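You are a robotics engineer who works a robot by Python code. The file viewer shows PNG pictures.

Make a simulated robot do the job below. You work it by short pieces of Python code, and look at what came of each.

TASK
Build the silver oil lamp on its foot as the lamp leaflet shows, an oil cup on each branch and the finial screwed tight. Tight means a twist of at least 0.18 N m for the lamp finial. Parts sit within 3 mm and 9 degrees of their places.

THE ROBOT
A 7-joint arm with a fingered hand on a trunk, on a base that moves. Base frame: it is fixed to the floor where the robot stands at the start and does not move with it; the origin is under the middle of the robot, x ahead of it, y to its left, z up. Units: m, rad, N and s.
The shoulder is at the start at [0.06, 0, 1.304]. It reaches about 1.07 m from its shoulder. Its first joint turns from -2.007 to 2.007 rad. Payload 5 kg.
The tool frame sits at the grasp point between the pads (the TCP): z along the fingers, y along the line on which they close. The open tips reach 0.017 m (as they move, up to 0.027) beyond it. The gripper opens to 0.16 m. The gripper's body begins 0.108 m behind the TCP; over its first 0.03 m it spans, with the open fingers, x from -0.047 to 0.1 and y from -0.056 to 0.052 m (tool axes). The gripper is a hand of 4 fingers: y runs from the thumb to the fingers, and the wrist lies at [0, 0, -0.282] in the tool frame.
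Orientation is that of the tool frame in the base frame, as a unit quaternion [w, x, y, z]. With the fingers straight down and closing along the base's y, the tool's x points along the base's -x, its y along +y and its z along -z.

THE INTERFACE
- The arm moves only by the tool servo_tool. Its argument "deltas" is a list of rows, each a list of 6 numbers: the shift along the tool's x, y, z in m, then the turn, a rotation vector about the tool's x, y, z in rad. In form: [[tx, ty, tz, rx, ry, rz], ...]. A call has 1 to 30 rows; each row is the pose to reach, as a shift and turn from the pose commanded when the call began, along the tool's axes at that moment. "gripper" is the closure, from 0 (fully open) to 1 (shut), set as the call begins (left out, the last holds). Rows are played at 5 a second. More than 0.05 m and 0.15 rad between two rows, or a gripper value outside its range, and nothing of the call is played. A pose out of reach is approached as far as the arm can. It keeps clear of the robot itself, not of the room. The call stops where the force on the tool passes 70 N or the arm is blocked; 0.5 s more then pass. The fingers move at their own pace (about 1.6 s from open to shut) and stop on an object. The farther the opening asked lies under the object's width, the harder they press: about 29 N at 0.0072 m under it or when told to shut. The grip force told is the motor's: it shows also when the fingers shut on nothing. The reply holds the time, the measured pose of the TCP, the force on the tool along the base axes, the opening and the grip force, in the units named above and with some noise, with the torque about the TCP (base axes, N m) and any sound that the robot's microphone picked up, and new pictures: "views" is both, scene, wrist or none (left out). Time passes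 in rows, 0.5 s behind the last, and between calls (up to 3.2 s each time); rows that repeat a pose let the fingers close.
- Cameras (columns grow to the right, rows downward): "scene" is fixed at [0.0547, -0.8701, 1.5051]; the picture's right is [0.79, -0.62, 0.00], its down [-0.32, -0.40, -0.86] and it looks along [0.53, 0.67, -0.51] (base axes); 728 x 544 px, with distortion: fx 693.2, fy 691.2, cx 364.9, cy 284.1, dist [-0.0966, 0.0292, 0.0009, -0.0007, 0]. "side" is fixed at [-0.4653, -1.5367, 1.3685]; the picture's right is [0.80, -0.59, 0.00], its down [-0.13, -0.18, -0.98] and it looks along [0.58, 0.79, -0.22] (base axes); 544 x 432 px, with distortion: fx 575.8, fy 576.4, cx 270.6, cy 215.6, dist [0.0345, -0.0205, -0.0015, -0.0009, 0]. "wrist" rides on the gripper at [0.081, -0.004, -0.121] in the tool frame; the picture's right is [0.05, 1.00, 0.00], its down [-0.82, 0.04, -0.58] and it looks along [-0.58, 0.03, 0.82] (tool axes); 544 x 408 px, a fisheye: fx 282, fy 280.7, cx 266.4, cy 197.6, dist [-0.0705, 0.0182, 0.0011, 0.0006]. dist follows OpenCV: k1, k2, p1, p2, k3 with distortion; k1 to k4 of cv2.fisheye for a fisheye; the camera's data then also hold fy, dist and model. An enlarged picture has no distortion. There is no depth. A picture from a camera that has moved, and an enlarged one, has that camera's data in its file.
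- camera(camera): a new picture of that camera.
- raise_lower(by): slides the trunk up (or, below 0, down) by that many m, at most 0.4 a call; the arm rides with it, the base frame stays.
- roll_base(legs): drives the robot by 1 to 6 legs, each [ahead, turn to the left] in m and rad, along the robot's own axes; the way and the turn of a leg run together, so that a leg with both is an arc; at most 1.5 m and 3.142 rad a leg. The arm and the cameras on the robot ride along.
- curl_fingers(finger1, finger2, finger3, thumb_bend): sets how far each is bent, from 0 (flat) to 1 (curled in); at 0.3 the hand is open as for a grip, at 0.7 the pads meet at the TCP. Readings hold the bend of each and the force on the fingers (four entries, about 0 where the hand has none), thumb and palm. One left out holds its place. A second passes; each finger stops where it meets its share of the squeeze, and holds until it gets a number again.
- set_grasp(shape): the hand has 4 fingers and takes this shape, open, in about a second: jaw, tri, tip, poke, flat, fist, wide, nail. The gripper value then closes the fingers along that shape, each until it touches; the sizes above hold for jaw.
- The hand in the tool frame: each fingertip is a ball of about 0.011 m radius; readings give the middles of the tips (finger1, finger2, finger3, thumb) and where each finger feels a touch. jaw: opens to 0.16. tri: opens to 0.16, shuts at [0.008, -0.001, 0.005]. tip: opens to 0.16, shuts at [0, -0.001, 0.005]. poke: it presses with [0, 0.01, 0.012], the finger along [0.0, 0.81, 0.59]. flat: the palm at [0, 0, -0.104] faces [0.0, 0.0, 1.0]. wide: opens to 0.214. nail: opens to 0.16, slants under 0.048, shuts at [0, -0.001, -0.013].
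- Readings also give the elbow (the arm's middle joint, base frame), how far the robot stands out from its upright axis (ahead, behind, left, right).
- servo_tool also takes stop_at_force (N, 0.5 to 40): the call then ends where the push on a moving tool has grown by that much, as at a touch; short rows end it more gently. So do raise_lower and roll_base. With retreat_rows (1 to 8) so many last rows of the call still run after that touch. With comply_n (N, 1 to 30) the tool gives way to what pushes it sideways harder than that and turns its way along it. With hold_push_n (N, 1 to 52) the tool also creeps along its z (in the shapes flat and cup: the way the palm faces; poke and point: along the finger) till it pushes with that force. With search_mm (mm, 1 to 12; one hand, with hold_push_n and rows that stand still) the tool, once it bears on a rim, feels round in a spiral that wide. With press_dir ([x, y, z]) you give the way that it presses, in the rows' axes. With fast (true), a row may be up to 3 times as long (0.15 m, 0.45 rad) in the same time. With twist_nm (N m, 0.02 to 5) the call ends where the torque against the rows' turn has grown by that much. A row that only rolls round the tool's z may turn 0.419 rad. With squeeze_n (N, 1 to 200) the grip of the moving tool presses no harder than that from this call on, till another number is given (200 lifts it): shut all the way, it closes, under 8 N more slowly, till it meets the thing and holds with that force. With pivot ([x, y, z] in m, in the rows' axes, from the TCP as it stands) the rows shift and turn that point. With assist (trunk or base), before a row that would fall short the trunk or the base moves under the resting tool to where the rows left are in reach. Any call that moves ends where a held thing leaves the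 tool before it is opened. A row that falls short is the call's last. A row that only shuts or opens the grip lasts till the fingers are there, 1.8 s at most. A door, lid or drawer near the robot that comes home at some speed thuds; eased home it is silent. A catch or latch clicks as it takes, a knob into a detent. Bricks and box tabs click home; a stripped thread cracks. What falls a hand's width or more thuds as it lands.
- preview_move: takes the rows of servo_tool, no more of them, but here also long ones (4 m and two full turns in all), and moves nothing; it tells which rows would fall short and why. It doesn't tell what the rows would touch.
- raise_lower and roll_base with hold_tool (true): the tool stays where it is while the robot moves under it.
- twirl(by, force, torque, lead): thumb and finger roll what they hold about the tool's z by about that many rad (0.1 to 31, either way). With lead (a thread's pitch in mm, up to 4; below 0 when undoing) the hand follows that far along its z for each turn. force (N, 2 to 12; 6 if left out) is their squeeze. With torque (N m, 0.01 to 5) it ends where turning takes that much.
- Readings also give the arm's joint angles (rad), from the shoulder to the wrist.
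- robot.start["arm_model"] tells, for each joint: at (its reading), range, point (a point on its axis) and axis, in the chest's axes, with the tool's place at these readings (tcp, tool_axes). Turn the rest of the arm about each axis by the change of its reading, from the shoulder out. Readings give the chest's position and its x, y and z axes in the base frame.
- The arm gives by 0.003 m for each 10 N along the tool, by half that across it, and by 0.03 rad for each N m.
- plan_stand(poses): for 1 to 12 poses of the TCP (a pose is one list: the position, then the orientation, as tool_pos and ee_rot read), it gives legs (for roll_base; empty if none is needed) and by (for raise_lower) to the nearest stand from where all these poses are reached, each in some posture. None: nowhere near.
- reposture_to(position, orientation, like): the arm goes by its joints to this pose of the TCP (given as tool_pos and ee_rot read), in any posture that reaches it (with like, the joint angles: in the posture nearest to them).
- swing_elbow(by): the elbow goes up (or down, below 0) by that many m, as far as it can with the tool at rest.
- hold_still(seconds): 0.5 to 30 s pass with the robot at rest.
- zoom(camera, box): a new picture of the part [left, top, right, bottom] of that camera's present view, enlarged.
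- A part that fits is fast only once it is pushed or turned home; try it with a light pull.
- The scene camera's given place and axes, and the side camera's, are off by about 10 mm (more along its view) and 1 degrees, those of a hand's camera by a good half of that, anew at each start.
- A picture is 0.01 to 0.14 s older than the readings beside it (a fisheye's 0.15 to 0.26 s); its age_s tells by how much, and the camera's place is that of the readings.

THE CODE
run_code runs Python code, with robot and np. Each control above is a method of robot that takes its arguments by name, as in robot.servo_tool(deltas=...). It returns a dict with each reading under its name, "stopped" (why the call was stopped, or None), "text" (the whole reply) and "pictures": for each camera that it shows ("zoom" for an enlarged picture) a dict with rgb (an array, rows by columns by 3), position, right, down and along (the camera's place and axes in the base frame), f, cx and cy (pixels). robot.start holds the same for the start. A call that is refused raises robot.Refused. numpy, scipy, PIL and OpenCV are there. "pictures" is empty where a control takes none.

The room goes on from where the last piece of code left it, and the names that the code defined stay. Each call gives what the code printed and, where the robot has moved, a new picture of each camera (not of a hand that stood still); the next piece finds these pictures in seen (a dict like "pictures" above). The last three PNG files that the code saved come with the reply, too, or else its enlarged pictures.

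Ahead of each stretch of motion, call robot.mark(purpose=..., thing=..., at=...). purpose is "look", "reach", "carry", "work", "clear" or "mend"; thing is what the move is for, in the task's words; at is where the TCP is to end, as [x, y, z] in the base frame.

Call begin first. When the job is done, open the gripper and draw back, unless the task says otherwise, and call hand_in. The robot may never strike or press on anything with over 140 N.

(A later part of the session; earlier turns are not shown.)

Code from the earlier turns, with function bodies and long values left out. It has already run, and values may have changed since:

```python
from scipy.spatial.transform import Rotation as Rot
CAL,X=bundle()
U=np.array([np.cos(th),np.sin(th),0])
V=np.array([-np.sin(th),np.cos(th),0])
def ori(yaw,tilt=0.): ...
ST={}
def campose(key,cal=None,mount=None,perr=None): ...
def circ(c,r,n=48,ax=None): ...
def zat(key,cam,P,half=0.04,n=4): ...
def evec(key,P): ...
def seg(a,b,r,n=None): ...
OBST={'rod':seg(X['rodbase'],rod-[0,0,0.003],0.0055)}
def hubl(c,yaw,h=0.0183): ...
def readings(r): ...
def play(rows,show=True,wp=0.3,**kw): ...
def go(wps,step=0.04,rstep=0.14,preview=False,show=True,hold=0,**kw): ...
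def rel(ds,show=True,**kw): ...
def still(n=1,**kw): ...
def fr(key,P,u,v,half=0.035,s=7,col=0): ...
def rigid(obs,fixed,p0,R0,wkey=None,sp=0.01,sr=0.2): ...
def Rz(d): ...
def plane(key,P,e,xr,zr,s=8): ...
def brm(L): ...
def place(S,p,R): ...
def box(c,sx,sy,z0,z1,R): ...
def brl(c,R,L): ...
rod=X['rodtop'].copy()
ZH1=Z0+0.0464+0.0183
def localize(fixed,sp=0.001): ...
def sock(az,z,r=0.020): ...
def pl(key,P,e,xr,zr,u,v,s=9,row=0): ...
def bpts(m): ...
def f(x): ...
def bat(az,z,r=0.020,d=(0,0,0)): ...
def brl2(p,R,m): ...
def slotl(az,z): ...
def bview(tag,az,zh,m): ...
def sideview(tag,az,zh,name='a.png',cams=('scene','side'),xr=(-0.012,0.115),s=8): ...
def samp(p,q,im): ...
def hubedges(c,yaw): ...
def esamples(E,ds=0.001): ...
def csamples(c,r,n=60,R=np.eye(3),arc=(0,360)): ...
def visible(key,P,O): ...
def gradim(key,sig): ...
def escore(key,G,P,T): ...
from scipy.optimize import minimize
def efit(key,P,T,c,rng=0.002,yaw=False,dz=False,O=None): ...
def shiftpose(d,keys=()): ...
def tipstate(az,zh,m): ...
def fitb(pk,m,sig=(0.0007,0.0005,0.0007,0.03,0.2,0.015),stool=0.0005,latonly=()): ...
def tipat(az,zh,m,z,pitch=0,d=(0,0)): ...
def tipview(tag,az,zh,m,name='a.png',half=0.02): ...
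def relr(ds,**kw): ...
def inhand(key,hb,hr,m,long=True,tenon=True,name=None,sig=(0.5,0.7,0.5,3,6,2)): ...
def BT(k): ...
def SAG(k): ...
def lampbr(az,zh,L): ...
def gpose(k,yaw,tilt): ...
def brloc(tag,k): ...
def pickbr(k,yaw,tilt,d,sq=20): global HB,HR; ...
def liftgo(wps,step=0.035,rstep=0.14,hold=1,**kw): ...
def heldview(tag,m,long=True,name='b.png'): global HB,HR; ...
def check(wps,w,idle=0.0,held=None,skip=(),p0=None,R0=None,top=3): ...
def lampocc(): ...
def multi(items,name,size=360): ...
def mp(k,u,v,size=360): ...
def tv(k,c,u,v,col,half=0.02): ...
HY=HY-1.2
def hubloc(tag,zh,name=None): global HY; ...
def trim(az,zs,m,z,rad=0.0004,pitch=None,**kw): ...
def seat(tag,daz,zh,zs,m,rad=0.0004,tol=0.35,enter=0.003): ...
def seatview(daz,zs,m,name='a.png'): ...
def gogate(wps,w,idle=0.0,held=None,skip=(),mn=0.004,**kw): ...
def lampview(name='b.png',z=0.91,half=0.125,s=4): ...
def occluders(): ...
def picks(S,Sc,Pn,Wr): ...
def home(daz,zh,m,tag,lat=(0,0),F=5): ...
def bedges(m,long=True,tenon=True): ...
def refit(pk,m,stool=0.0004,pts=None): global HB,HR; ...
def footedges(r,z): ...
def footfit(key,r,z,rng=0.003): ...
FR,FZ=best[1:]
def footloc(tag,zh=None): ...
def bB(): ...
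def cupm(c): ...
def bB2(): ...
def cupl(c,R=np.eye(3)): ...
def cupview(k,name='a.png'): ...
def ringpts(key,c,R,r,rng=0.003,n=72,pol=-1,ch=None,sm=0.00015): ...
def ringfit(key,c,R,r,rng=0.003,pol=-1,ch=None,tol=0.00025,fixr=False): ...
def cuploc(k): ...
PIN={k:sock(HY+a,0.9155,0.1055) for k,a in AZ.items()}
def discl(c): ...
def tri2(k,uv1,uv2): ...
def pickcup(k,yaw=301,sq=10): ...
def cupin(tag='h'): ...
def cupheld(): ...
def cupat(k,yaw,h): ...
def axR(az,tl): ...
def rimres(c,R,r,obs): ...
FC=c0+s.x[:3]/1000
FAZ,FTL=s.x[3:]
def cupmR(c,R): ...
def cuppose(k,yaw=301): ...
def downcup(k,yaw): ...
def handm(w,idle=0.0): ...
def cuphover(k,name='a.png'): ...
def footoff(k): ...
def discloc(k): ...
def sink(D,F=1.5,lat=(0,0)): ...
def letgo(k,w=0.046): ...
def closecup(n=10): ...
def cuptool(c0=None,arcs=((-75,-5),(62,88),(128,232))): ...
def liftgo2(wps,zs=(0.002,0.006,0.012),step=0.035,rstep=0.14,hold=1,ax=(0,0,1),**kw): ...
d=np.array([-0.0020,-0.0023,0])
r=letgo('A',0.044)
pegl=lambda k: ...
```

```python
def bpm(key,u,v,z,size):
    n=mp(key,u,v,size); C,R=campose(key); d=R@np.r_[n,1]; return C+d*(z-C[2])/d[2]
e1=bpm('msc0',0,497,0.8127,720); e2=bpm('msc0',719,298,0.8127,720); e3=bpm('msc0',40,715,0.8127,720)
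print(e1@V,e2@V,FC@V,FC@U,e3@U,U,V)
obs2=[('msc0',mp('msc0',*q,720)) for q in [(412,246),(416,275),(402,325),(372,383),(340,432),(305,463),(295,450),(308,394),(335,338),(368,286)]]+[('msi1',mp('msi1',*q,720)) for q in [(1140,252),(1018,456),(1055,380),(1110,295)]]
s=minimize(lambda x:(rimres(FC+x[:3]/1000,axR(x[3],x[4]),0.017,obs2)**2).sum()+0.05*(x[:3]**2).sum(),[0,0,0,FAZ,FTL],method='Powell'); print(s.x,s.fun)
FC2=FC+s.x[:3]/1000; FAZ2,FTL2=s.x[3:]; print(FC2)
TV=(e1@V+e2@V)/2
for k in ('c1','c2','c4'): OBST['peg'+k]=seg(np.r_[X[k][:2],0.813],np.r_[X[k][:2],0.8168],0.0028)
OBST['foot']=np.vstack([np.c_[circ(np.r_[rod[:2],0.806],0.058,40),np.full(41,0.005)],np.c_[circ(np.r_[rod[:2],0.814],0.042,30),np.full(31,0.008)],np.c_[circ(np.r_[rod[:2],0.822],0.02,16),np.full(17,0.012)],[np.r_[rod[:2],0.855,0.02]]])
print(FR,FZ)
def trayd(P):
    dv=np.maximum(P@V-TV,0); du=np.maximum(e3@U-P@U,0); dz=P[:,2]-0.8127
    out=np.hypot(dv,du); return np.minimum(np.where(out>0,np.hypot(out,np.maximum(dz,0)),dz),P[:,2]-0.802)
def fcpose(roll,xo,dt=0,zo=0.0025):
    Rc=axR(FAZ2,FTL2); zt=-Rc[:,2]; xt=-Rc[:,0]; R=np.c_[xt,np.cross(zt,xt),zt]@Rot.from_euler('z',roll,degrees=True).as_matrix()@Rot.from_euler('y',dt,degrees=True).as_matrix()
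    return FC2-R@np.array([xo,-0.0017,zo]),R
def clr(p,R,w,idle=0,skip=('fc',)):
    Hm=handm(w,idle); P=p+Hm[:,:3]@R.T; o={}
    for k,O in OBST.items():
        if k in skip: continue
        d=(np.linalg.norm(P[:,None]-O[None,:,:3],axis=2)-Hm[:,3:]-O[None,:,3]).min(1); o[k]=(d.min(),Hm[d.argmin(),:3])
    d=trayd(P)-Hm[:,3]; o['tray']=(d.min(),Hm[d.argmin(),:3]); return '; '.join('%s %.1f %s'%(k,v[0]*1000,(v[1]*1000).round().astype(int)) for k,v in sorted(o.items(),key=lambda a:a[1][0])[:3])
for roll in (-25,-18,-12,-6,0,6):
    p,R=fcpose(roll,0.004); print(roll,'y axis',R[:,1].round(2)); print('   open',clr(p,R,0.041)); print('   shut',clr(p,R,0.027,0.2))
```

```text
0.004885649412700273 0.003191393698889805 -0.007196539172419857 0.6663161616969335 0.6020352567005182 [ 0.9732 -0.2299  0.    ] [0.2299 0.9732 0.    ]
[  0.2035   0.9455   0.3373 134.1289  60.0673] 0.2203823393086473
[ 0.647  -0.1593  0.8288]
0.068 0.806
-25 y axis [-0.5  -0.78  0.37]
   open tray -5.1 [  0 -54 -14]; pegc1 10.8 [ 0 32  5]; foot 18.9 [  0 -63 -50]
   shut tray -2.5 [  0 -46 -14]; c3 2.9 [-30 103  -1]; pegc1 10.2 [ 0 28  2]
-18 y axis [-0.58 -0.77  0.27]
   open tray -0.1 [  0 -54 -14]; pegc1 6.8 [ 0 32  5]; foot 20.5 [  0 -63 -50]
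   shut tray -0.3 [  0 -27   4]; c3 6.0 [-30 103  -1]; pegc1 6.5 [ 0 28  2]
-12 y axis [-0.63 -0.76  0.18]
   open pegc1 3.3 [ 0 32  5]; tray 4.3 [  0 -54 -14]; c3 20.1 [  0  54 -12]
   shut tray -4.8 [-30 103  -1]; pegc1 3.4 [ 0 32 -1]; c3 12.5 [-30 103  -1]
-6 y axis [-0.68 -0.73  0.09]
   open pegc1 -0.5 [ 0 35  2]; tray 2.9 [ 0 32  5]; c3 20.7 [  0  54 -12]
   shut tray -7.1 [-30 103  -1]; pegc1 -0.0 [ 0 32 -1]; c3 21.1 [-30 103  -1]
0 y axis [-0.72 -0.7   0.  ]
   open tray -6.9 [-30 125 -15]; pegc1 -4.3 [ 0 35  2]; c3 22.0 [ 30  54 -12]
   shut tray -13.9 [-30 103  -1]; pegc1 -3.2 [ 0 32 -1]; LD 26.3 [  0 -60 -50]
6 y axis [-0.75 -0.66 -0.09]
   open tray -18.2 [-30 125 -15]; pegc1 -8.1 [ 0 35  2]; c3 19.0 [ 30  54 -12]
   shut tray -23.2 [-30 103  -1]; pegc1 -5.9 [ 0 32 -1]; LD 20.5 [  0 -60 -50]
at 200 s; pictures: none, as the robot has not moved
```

```python
OBST['fc']=cupmR(FC2,axR(FAZ2,FTL2))
for roll,xo,dt in ((-15,0.0035,0),(-15,0.0035,4),(-15,0.0035,-4),(-17,0.003,-4)):
    p,R=fcpose(roll,xo,dt); print(roll,xo,dt,'z axis',R[:,2].round(2)); print('   open',clr(p,R,0.042)); print('   shut',clr(p,R,0.027,0.0)); print('   shut, spare down',clr(p,R,0.027,0.2))
Gf,Rf=fcpose(-15,0.0035,0); Hf=Gf-Rf[:,2]*0.028+[0,0,0.004]
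p0=ST['p'].copy(); R0=ST['R'].copy()
wps=[(p0+[0,0,0.03],R0),(p0+[-0.005,-0.04,0.06],ori(258)),(np.array([0.75,-0.15,1.0]),ori(225)),(np.array([0.67,-0.19,0.98]),ori(180,-15)),(np.array([0.615,-0.16,0.92]),ori(150,-42)),(Hf+[-0.008,0.002,0.025],Rf),(Hf,Rf)]
check(wps,0.043,0.0,top=6,skip=('top',)); go(wps,preview=True)
```

```text
-15 0.0035 0 z axis [ 0.6  -0.62 -0.5 ]
   open tray 2.4 [  0 -54 -14]; pegc1 5.5 [ 0 32  5]; c3 19.9 [  0  54 -12]
   shut tray 0.5 [  0 -27   4]; pegc1 5.5 [ 0 28  2]; foot 24.4 [  0 -60 -50]
   shut, spare down tray 0.3 [-30 103  -1]; pegc1 5.5 [ 0 28  2]; c3 8.5 [-30 103  -1]
-15 0.0035 4 z axis [ 0.64 -0.63 -0.44]
   open tray 1.3 [  0 -54 -14]; pegc1 5.8 [ 0 32  5]; c3 19.6 [  0  54 -12]
   shut tray 0.4 [  0 -27   4]; pegc1 5.3 [ 0 32 -1]; foot 22.7 [  0 -60 -50]
   shut, spare down tray -1.0 [-30 103  -1]; pegc1 5.3 [ 0 32 -1]; c3 7.4 [-30 103  -1]
-15 0.0035 -4 z axis [ 0.57 -0.61 -0.56]
   open tray 3.4 [  0 -34   4]; pegc1 5.3 [ 0 32  5]; c3 20.3 [  0  54 -12]
   shut tray 0.7 [  0 -27   4]; pegc1 5.5 [ 0 28  2]; c3 25.3 [  0  46 -12]
   shut, spare down tray 0.7 [  0 -27   4]; pegc1 5.5 [ 0 28  2]; c3 9.7 [-30 103  -1]
-17 0.003 -4 z axis [ 0.56 -0.61 -0.56]
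   open tray 2.4 [  0 -54 -14]; pegc1 7.0 [ 0 32  5]; c3 20.7 [  0  54 -12]
   shut tray 0.4 [  0 -27   4]; pegc1 7.0 [ 0 28  2]; foot 25.5 [  0 -60 -50]
   shut, spare down tray 0.4 [  0 -27   4]; pegc1 7.0 [ 0 28  2]; c3 7.5 [-30 103  -1]
  check: KA 6mm @0.00 [0.    0.032 0.005]; LD 18mm @0.85 [ 0.    -0.054 -0.014]; LA 19mm @0.00 [ 0.    -0.034  0.004]; fc 21mm @0.99 [ 0.    -0.034  0.004]; pegc1 22mm @0.99 [0.    0.032 0.005]; rod 23mm @0.04 [ 0.    -0.064 -0.05 ]
23 every row is in reach
at 200 s; pictures: scene, wrist, side
```

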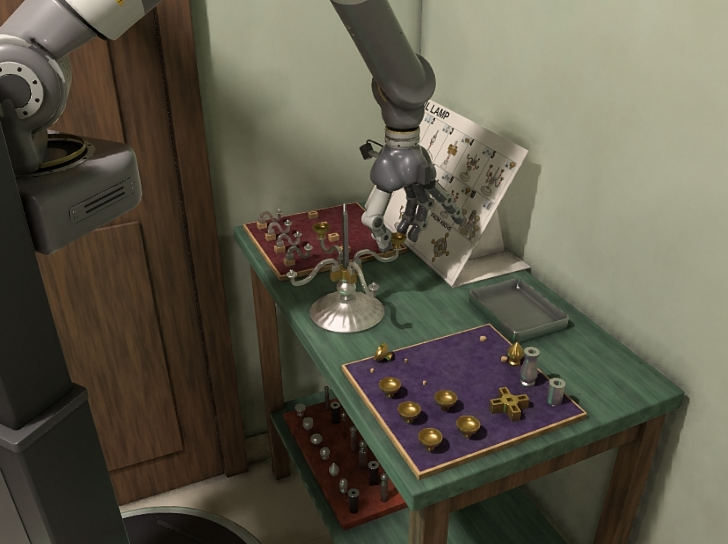

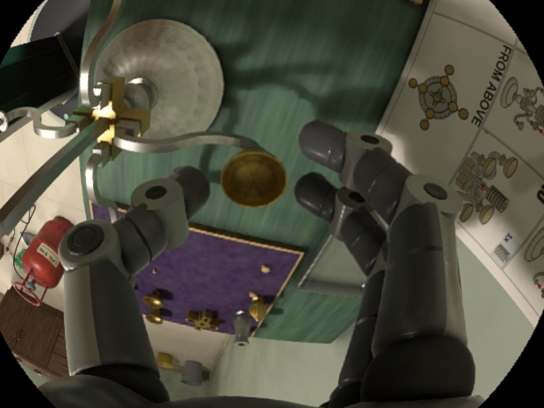

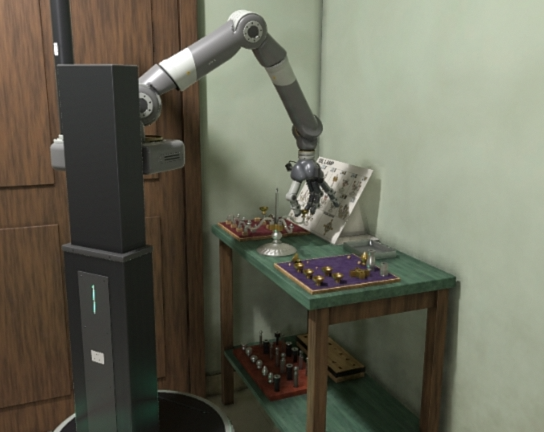

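```python
Gf,Rf=fcpose(-15,0.0035,-4); Hf=Gf-Rf[:,2]*0.026+[0,0,0.004]
wps=[(p0+[0,0,0.03],R0),(p0+[-0.003,-0.04,0.062],ori(258)),(np.array([0.75,-0.155,1.0]),ori(225)),(np.array([0.67,-0.2,0.98]),ori(180,-15)),(np.array([0.612,-0.175,0.92]),ori(150,-42)),(Hf+[-0.012,-0.004,0.02],Rf),(Hf,Rf)]
robot.mark(purpose='mend',thing='oil cup',at=[float(a) for a in Gf])
r=gogate(wps,0.044,0.0,skip=('top',),hold=1)
def fcloc():
    Rc=axR(FAZ2,FTL2); zat('wc','wrist',FC2,0.03,n=3); c,rad,n,P=ringfit('wc',FC2,Rc,0.017,rng=0.004,ch=(0.5,0.5,-0.7))
    print('  cup seen off by (tool)',((c-FC2)@ST['R']*1000).round(2),'r %.2f n %d'%(rad*1000,n),' in tool',((c-ST['p'])@ST['R']*1000).round(2)); return c
c=fcloc()
def tipsl(r): return [circ(ST['p']+ST['R']@np.array(t),0.002,ax=ST['R']) for t in r['fingertips']]
multi([(cam,FC2,0.045,cupl(FC2,axR(FAZ2,FTL2))+pegl('c1')) for cam in ('wrist','scene','side')],'a.png',size=480)
```

```text
check: KA 7mm @0.00 [0.    0.033 0.005]; LA 18mm @0.00 [ 0.    -0.035  0.004]; fc 19mm @0.99 [ 0.    -0.035  0.004]
t 204.5 p [0.626, -0.1423, 0.846] F [0.3, -0.2, -0.4] M [-0.02, 0.02, 0.04] w 0.0445 gf 0.1 stop None 
   vs commanded [-1.9581 -0.5865 -0.664 ] [ 0.0034 -0.001  -0.0025]
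   q [1.384, 1.494, 0.468, 2.351, 0.906, -2.093, 1.604]
  cup seen off by (tool) [-2.57 -2.35  0.18] r 16.91 n 59  in tool [-1.18 -5.98 31.17]
at 205 s; pictures: scene, wrist, side, a.png
```

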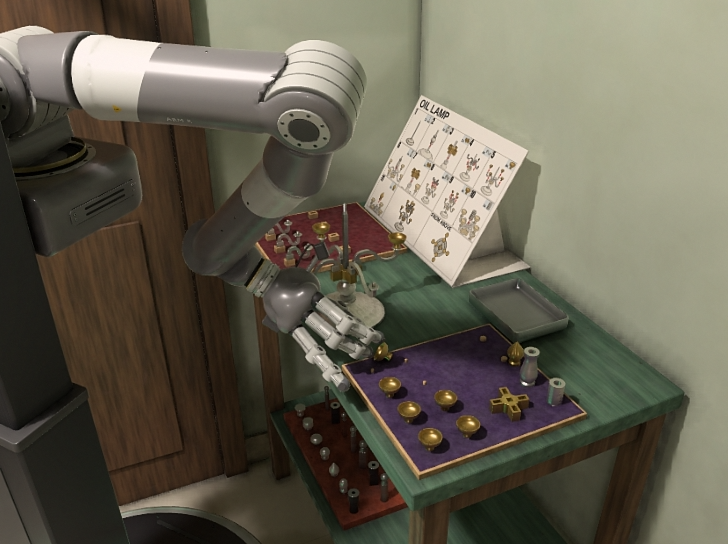

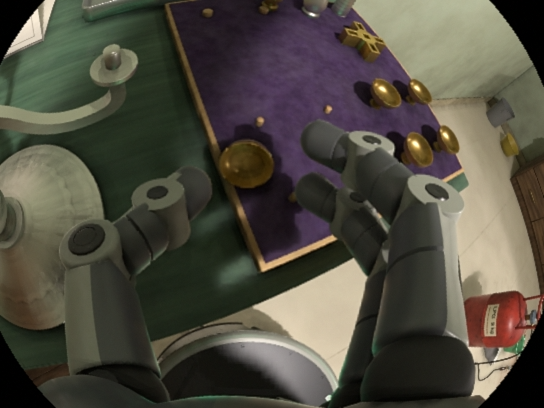

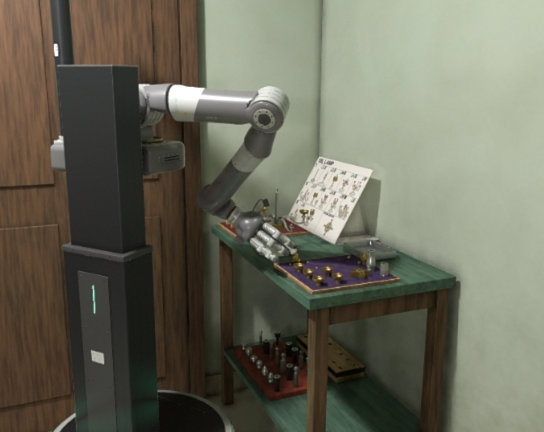

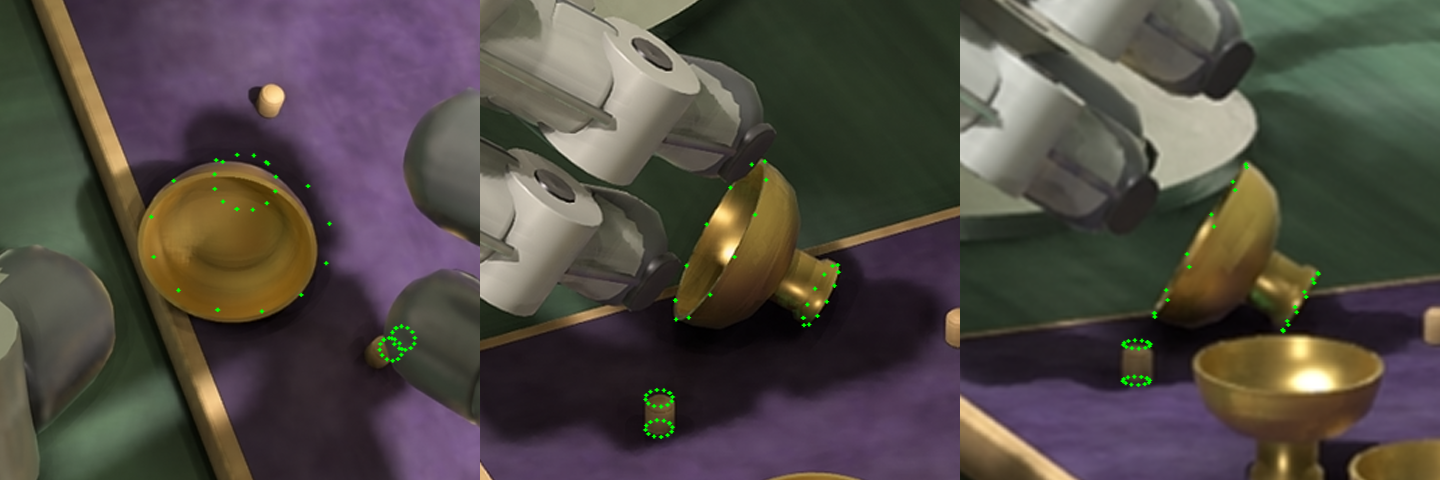

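```python
def balls(cam,p,R,tips,rr=0.011):
    C=campose({'cam':cam})[0] if cam!='wrist' else campose('wc')[0]; L=[]
    for t in tips:
        c=p+R@np.array(t); z=c-C; z/=np.linalg.norm(z); x=np.cross(z,[0,0,1.]); x/=np.linalg.norm(x); L.append(circ(c,rr,n=96,ax=np.c_[x,np.cross(z,x),z]))
    return L
r=ST['r']; tips=r['fingertips']; print(tips)
C=campose('wc')[0]; c3=C+(c-C)*17.05/16.91
d=c3-FC2; print('shift',d*1000)
multi([(cam,ST['p']+ST['R']@np.array([0.012,0.02,0.005]),0.04,balls(cam,ST['p']-d,ST['R'],tips)) for cam in ('scene','side')],'a.png',size=720)
```

```text
[[0.0299, 0.0322, 0.006], [-0.0002, 0.0334, 0.006], [-0.0303, 0.1241, -0.0151], [-0.0005, -0.0348, 0.0042]]
shift [ 0.4351  1.669  -3.9486]
at 205 s; pictures: a.png
```

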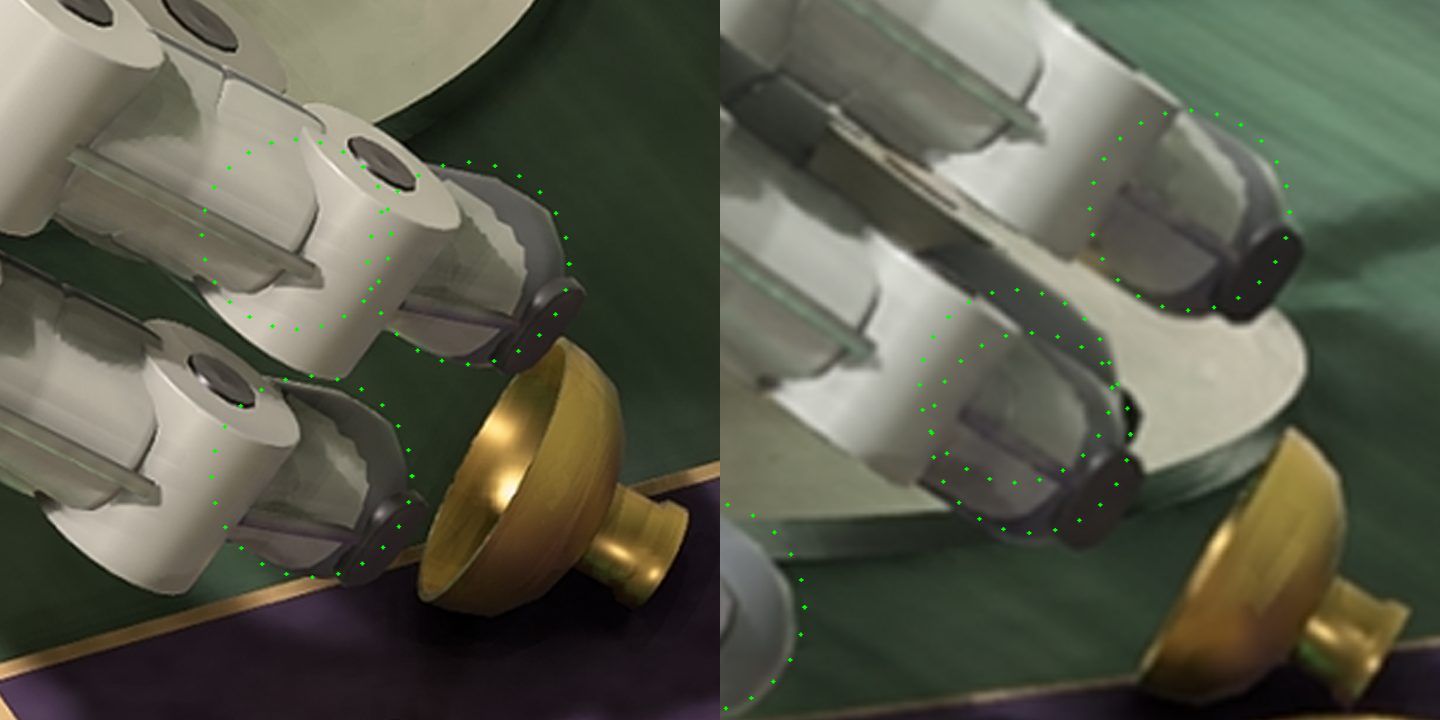

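```python
shiftpose(d)
zt=Rf[:,2]
r=go([(Gf-zt*0.014+[0,0,0.002],Rf),(Gf+[0,0,0.0005],Rf)],step=0.005,stop_at_force=2)
def fctool():
    Rc=axR(FAZ2,FTL2); c0=ST['p']+ST['R']@np.array([0.0035,-0.0017,0.0025]); zat('wc','wrist',c0,0.03,n=3); c,rad,n,P=ringfit('wc',c0,Rc,0.017,rng=0.005,ch=(0.5,0.5,-0.7))
    C=campose('wc')[0]; c3=C+(c-C)*0.01705/rad
    print('  in tool',((c-ST['p'])@ST['R']*1000).round(2),'r %.2f n %d'%(rad*1000,n),'by size',((c3-ST['p'])@ST['R']*1000).round(2),'model',((FC2-ST['p'])@ST['R']*1000).round(2)); return c
c=fctool(); tips=r['fingertips']
multi([('wrist',c,0.04,cupl(c,axR(FAZ2,FTL2)))]+[(cam,ST['p']+ST['R']@np.array([0.01,0.01,0.005]),0.04,balls(cam,ST['p'],ST['R'],tips)+cupl(FC2,axR(FAZ2,FTL2))) for cam in ('scene','side')],'a.png',size=520)
```

```text
t 206.9 p [0.642, -0.1531, 0.825] F [0.2, 1.3, 0.7] M [0.0, -0.02, 0.03] w 0.0443 gf 0.2 stop stopped in row 9: the force on the tool changed by as much as was asked; the commanded pose now lies on the row's line, as far along as the tool got 
   q [1.354, 1.508, 0.447, 2.271, 0.864, -2.007, 1.564]
  in tool [6.46 1.21 2.29] r 16.85 n 59 by size [5.56 1.21 3.72] model [7.5  1.89 4.15]
at 207 s; pictures: scene, wrist, side, a.png
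```

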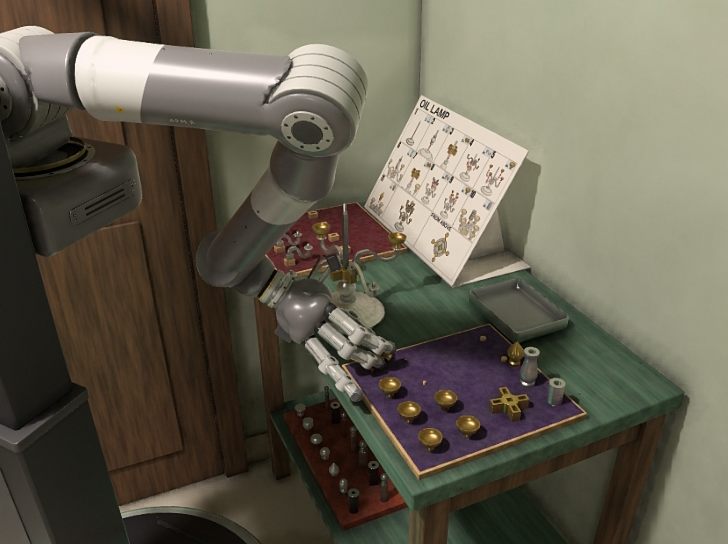

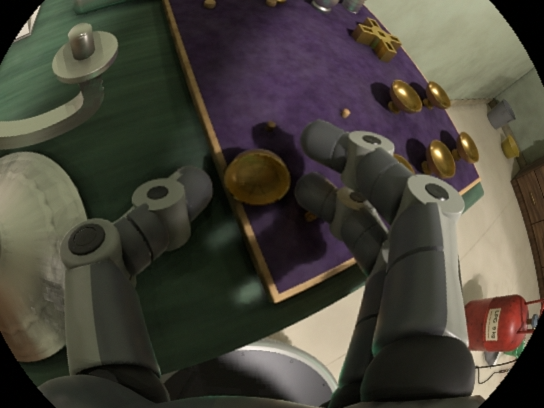

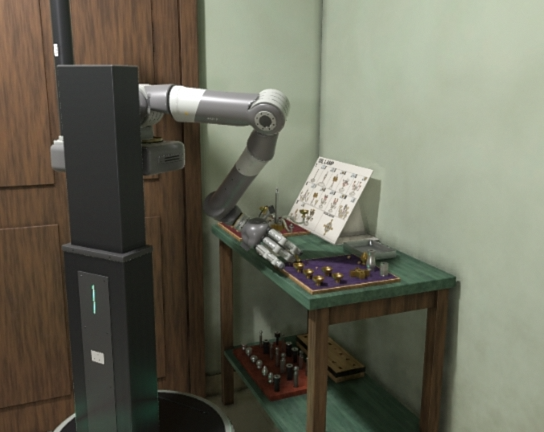

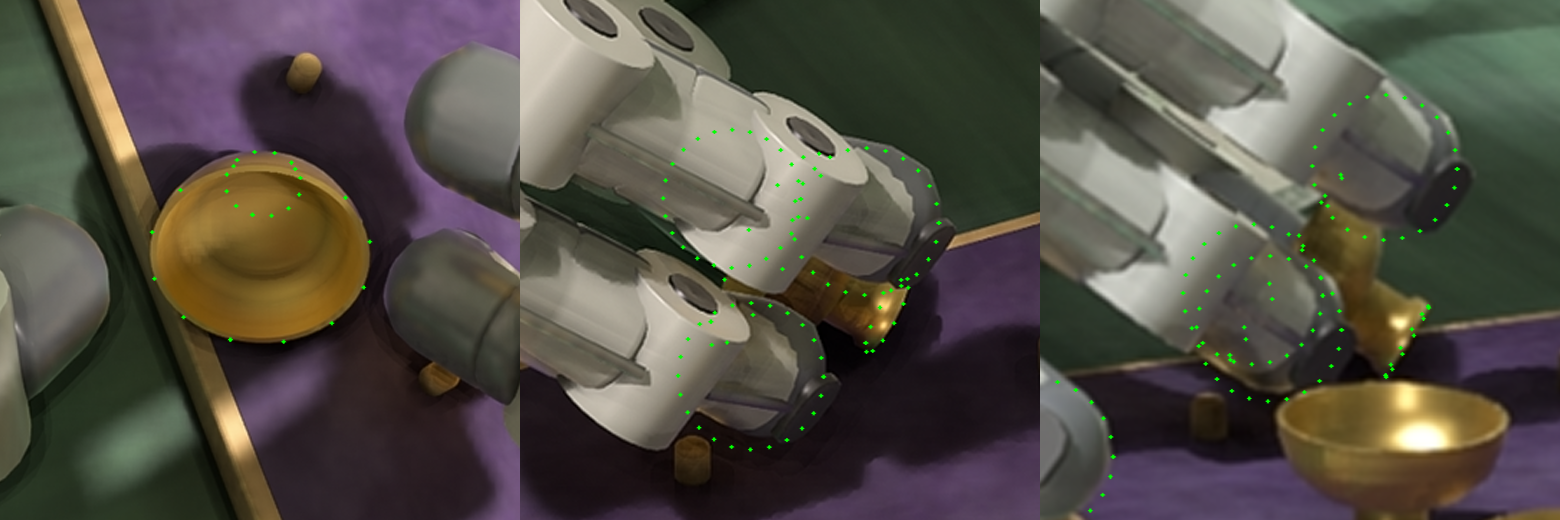

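```python
dd=np.array([0.002,0.0025,0.0006])
r=play([list(dd*0.6)+[0,0,0],list(dd)+[0,0,0],list(dd)+[0,0,0]],wp=0.5)
c=fctool(); tips=r['fingertips']; print(r['finger forces'])
multi([('wrist',c,0.04,cupl(c,axR(FAZ2,FTL2)))]+[(cam,ST['p']+ST['R']@np.array([0.01,0.01,0.005]),0.04,balls(cam,ST['p'],ST['R'],tips)+cupl(FC2,axR(FAZ2,FTL2))) for cam in ('scene','side')],'a.png',size=520)
```

```text
t 207.9 p [0.6428, -0.1574, 0.826] F [-0.5, 0.6, 0.6] M [-0.02, -0.01, 0.01] w 0.0448 gf 0.0 stop None 
   vs commanded [ 0.7079 -1.0206 -0.1123] [-0.001  -0.0006 -0.0016]
  in tool [ 2.77 -0.89  2.56] r 17.06 n 54 by size [ 2.82 -0.89  2.48] model [ 5.24 -0.78  3.01]
[0.0, 0.0, 0.1, 0.0, 0.1, 0.0]
at 208 s; pictures: scene, wrist, side, a.png
```

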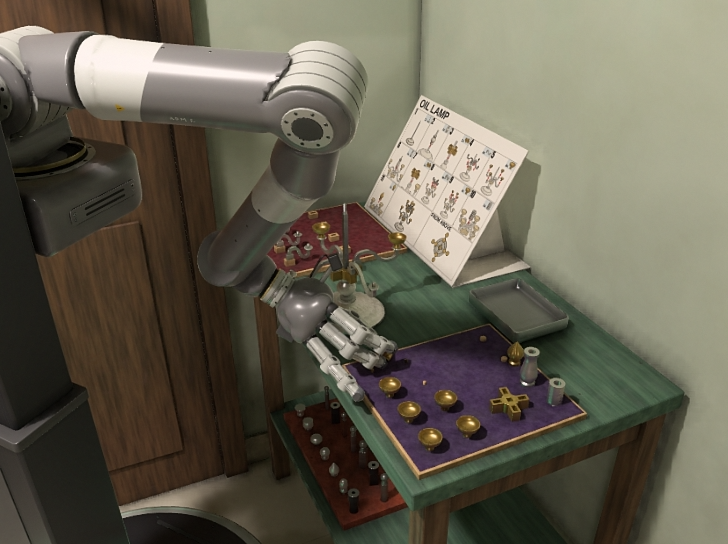

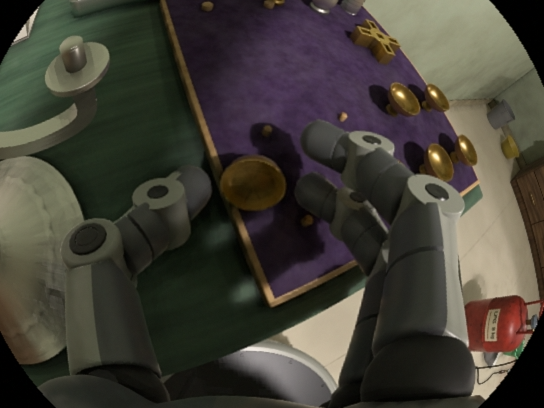

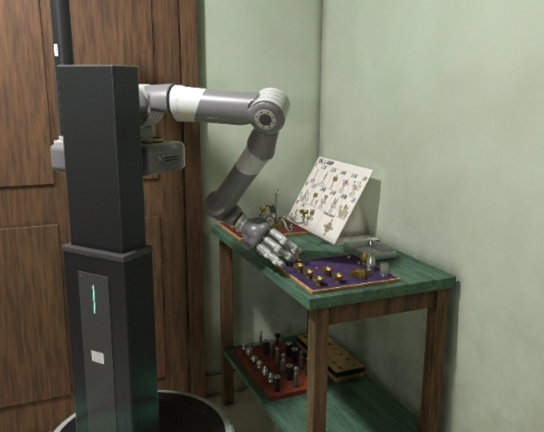

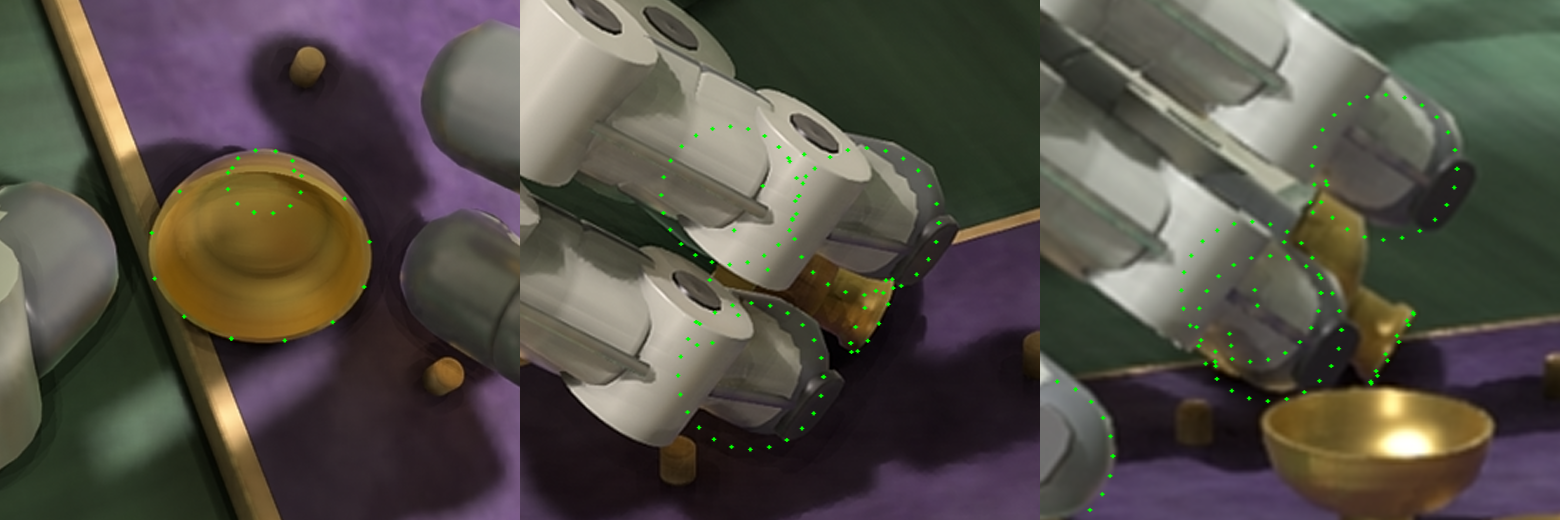

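```python
r=still(11,gripper=1.0,squeeze_n=8); print(r['fingertips'],r['finger forces'],r.get('touch'))
t,rad=cuptool(np.array([0.005,-0.0015,0.002])); c=ST['p']+ST['R']@t
multi([('wrist',c,0.04,[circ(c,0.017,ax=ST['R'])])]+[(cam,ST['p']+ST['R']@np.array([0.01,0.01,0.005]),0.04,cupl(FC2,axR(FAZ2,FTL2))) for cam in ('scene','side')],'a.png',size=520)
```

```text
t 211.2 p [0.6428, -0.1573, 0.8259] F [-0.12, -0.11, 0.04] M [0.0, 0.06, -0.01] w 0.0201 gf 7.8 stop None 
   vs commanded [ 0.3454 -0.4051 -0.1598] [ 0.  0. -0.]
[[0.0301, 0.0045, 0.005], [0.0001, 0.0242, 0.0061], [-0.0301, 0.0955, 0.0042], [-0.0006, -0.0271, 0.0034]] [0.0, 4.8, 0.2, 0.0, 4.8, 0.1] [None, [0.0015, 0.0156, 0.0047], None, [0.0026, -0.0162, 0.0033]]
  cup in tool [ 3.67 -0.31  2.  ] r 16.86 -> by size [ 2.79 -0.33  3.35] n 53/68
at 211 s; pictures: scene, wrist, side, a.png
```

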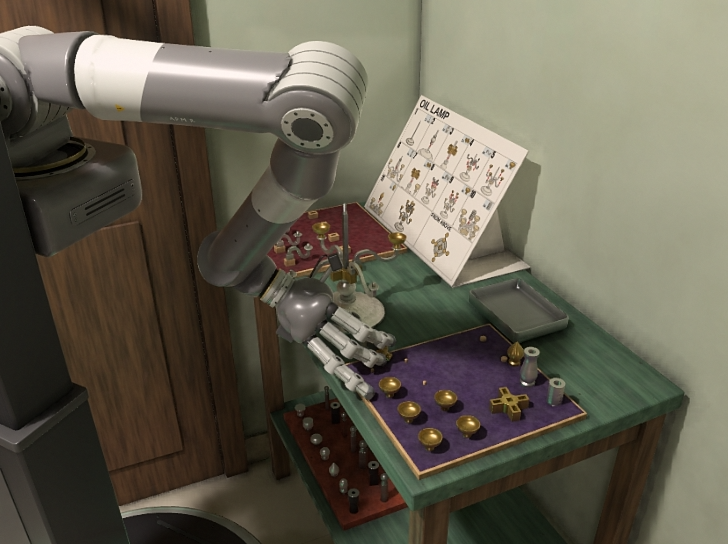

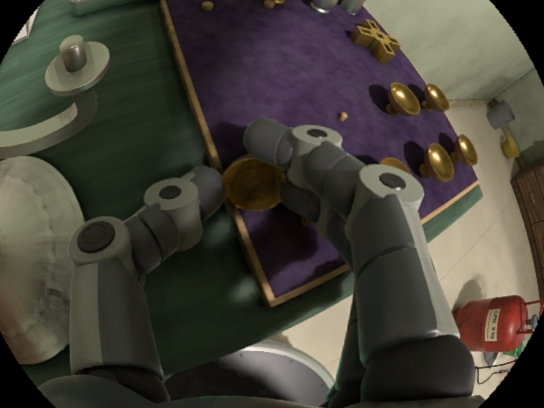

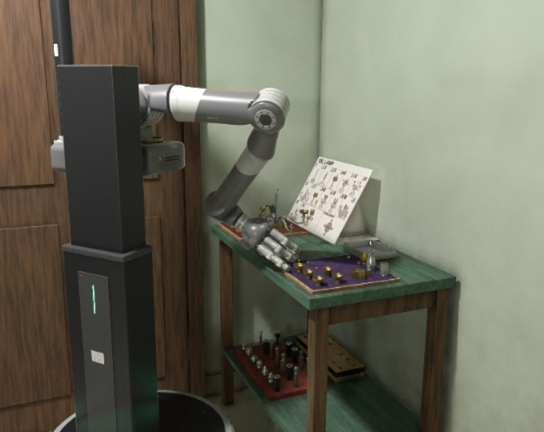

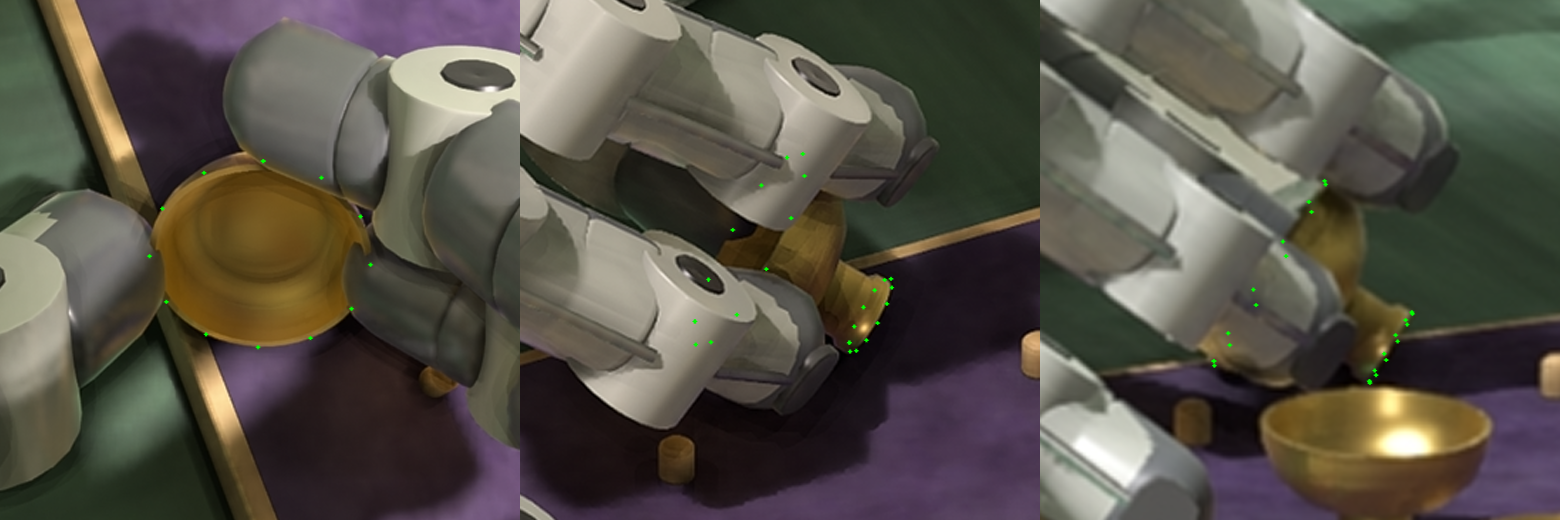

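```python
OBST.pop('fc',None); CUPH=np.array([0.004,-0.0008,0.0028])
H,Rh=cupat('D',205,0.016); p0=ST['p'].copy(); R0=ST['R'].copy()
wps=[(p0+[-0.012,-0.008,0.035],R0),(np.array([0.62,-0.185,0.92]),ori(155,-38)),(np.array([0.64,-0.17,0.975]),ori(185,-12)),(H+[-0.008,-0.014,0.028],ori(203)),(H+[0,0,0.01],Rh),(H,Rh)]
cl=check(wps,0.028,0.3,cupheld(),skip=('top','pegc1'),top=5)
if cl>0.003:
    robot.mark(purpose='carry',thing='oil cup',at=[float(a) for a in H-[0,0,0.016]])
    r=liftgo2(wps,squeeze_n=5,step=0.03,rstep=0.11); print(r['fingertips'],r['finger forces'])
    t,rad=cuptool(np.array([0.005,-0.0015,0.002])); CUPH=t.copy(); print(footoff('D')*1000); cuphover('D')
```

```text
check: c3 4mm @0.00 [-0.03   0.092  0.006]; LD 5mm @0.98 [ 0.004 -0.001  0.02 ]; pegc2 23mm @0.00 [ 0.004 -0.001  0.02 ]; LC 29mm @0.00 [ 0.     0.    -0.174]; foot 30mm @0.00 [ 0.    -0.061 -0.05 ]
t 215.9 p [0.6796, -0.1037, 0.956] F [-0.2, 0.5, -0.4] M [0.03, 0.02, -0.02] w 0.0189 gf 4.8 stop None 
   vs commanded [1.3736 2.4689 0.3226] [ 0.0013 -0.0014  0.0031]
   q [0.956, 0.672, 0.157, 2.058, -0.358, 0.494, 0.826]
[[0.0301, 0.0052, 0.004], [0.0008, 0.0243, 0.0068], [-0.03, 0.0985, 0.0032], [-0.0006, -0.0271, 0.0034]] [0.1, 4.3, 0.1, 0.0, 4.4, 0.0]
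  cup in tool [ 4.37 -0.14  2.  ] r 15.62 -> by size [-2.82 -0.3  13.14] n 55/68
[-1.6753 -0.1209 11.457 ]
at 216 s; pictures: scene, wrist, side, a.png
```

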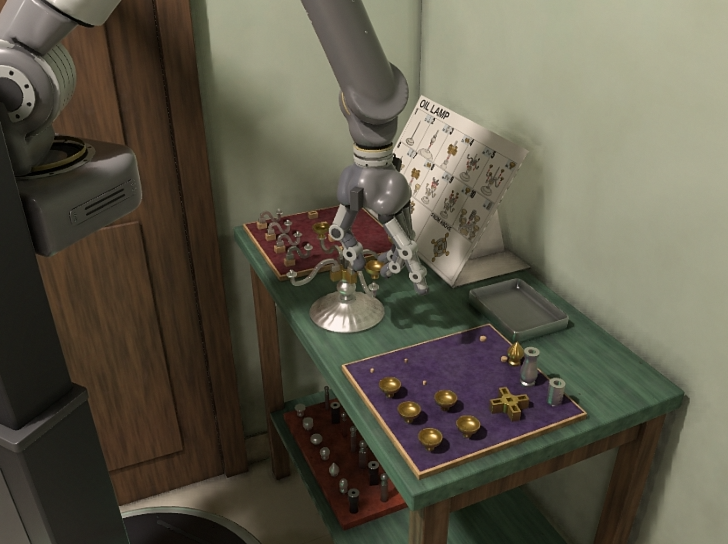

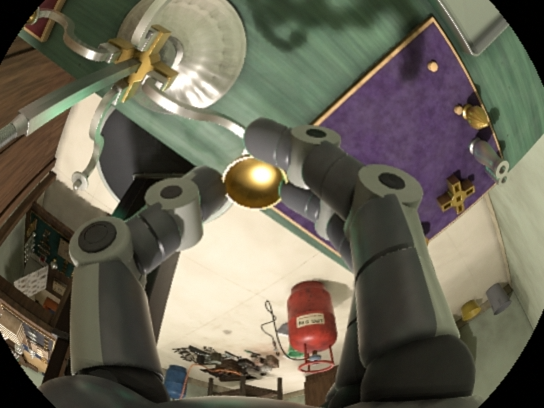

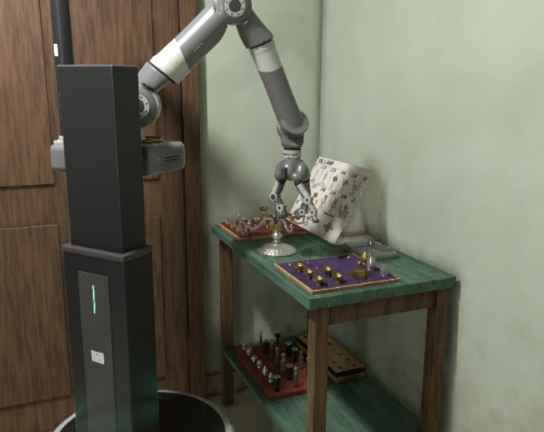

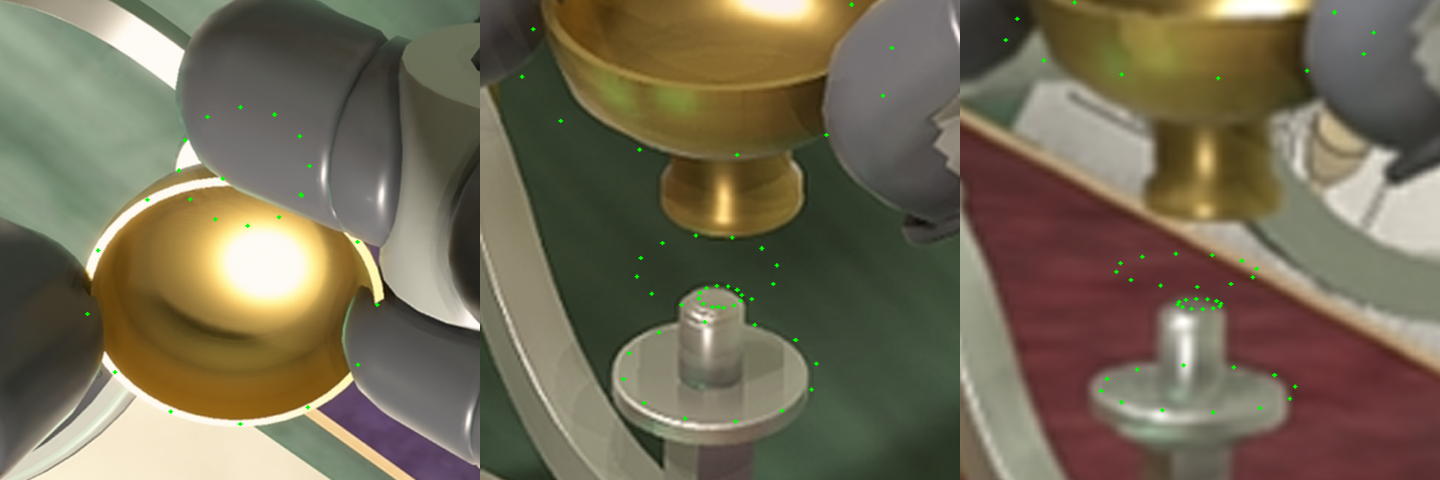

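```python
CUPH=np.array([0.0036,-0.0002,0.0030]); CUPF=np.array([0.0015,0,0.022])
def footoff(k): return ST['p']+ST['R']@(CUPH+CUPF)-PIN[k]
def cuphover(k,name='a.png'):
    c0=ST['p']+ST['R']@CUPH; a=-ST['R']@CUPF; a/=np.linalg.norm(a); x=np.cross([0,1.,0],a); x/=np.linalg.norm(x); Rc=np.c_[x,np.cross(a,x),a]; P=PIN[k]+[0,0,0.016]
    multi([('wrist',PIN[k]+[0,0,0.02],0.03,[circ(c0,0.017,ax=Rc),circ(PIN[k],0.009)])]+[(cam,P,0.024,cupl(c0,Rc)+discl(PIN[k])) for cam in ('scene','side')],name,size=480)
    print('  foot-pin',(footoff(k)*1000).round(2),'lateral %.2f'%(footoff(k)@evec('msc1',P)*1000))
cuphover('D')
```

```text
foot-pin [ 2.24  1.7  16.04] lateral 0.67
at 216 s; pictures: a.png
```

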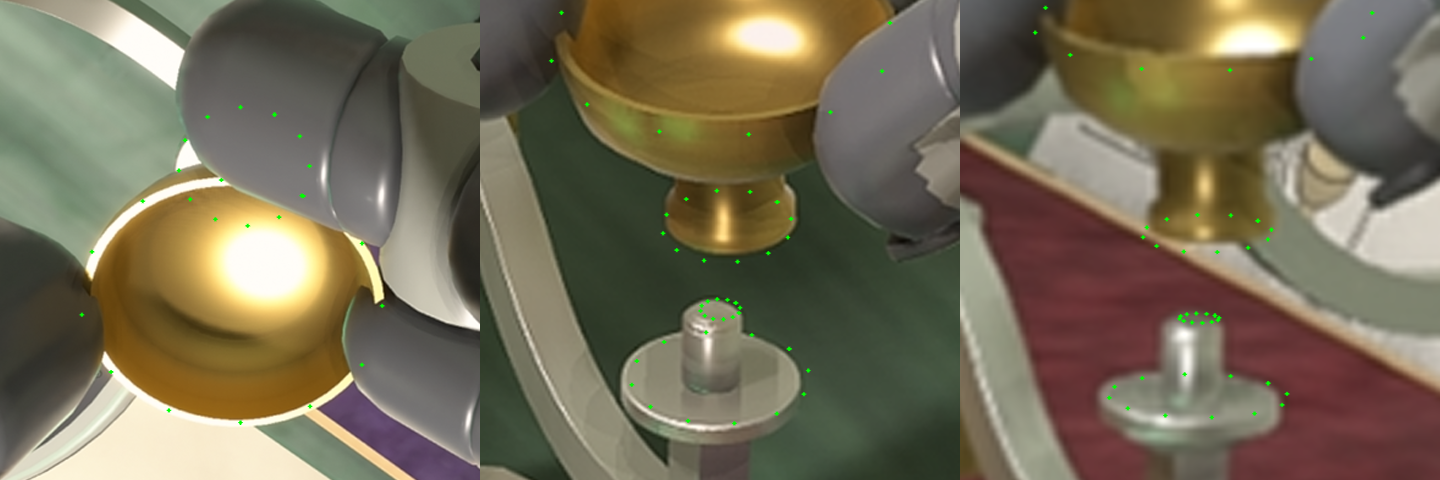

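```python
CUPF=np.array([0,0,0.022])
hc=np.r_[rod[:2],ZH1]; zat('whx','wrist',hc,0.04,n=2); d,dy,qq=efit('whx',*esamples(hubedges(hc,HY)),hc,rng=0.004,yaw=True,dz=True); print(d*1000,dy,qq,HY)
print('pin D radius',np.linalg.norm(PIN['D'][:2]-rod[:2]),[np.linalg.norm(PIN[k][:2]-rod[:2]).round(4) for k in 'ABC'])
print(footoff('D')*1000)
multi([('wrist',hc,0.04,hubl(hc,HY)),('wrist',PIN['D'],0.014,[circ(PIN['D'],0.009,n=192)]),('wrist',PIN['C'],0.02,discl(PIN['C']))],'a.png',size=480)
```

```text
[0.4351 0.0135 0.2498] -0.42163875137701784 (np.float64(2.402281660528681), np.int64(91)) -10.039850766093831
pin D radius 0.10413307969220928 [np.float64(0.1058), np.float64(0.1055), np.float64(0.1041)]
[ 0.8832  1.0574 16.0326]
at 216 s; pictures: a.png
```

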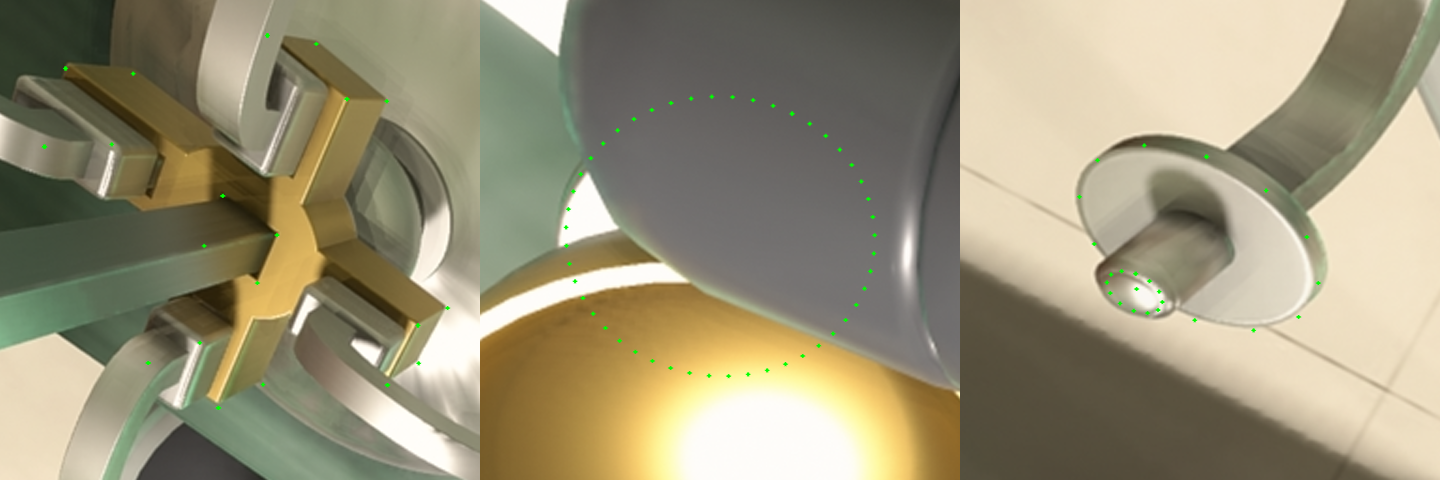

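```python
d=np.array([-0.0026,-0.0007,0])
r=rel([d*0.6+[0,0,-0.0025],d+[0,0,-0.005],d+[0,0,-0.0062],d+[0,0,-0.0062]])
cuphover('D')
multi([('wrist',PIN['D'],0.014,[circ(PIN['D'],0.009,n=192)])]+[(cam,PIN['D']+[0,0,0.008],0.012,[]) for cam in ('scene','side')],'b.png',size=480)
```

```text
t 216.8 p [0.6749, -0.1052, 0.9505] F [0.4, 0.3, -0.3] M [0.02, -0.01, -0.04] w 0.0189 gf 4.3 stop None 
   vs commanded [-1.3416 -1.2137  0.3419] [ 0.0024 -0.0013  0.0002]
  foot-pin [-2.36 -0.19 10.01] lateral -1.71
at 217 s; pictures: scene, wrist, side, a.png, b.png
```

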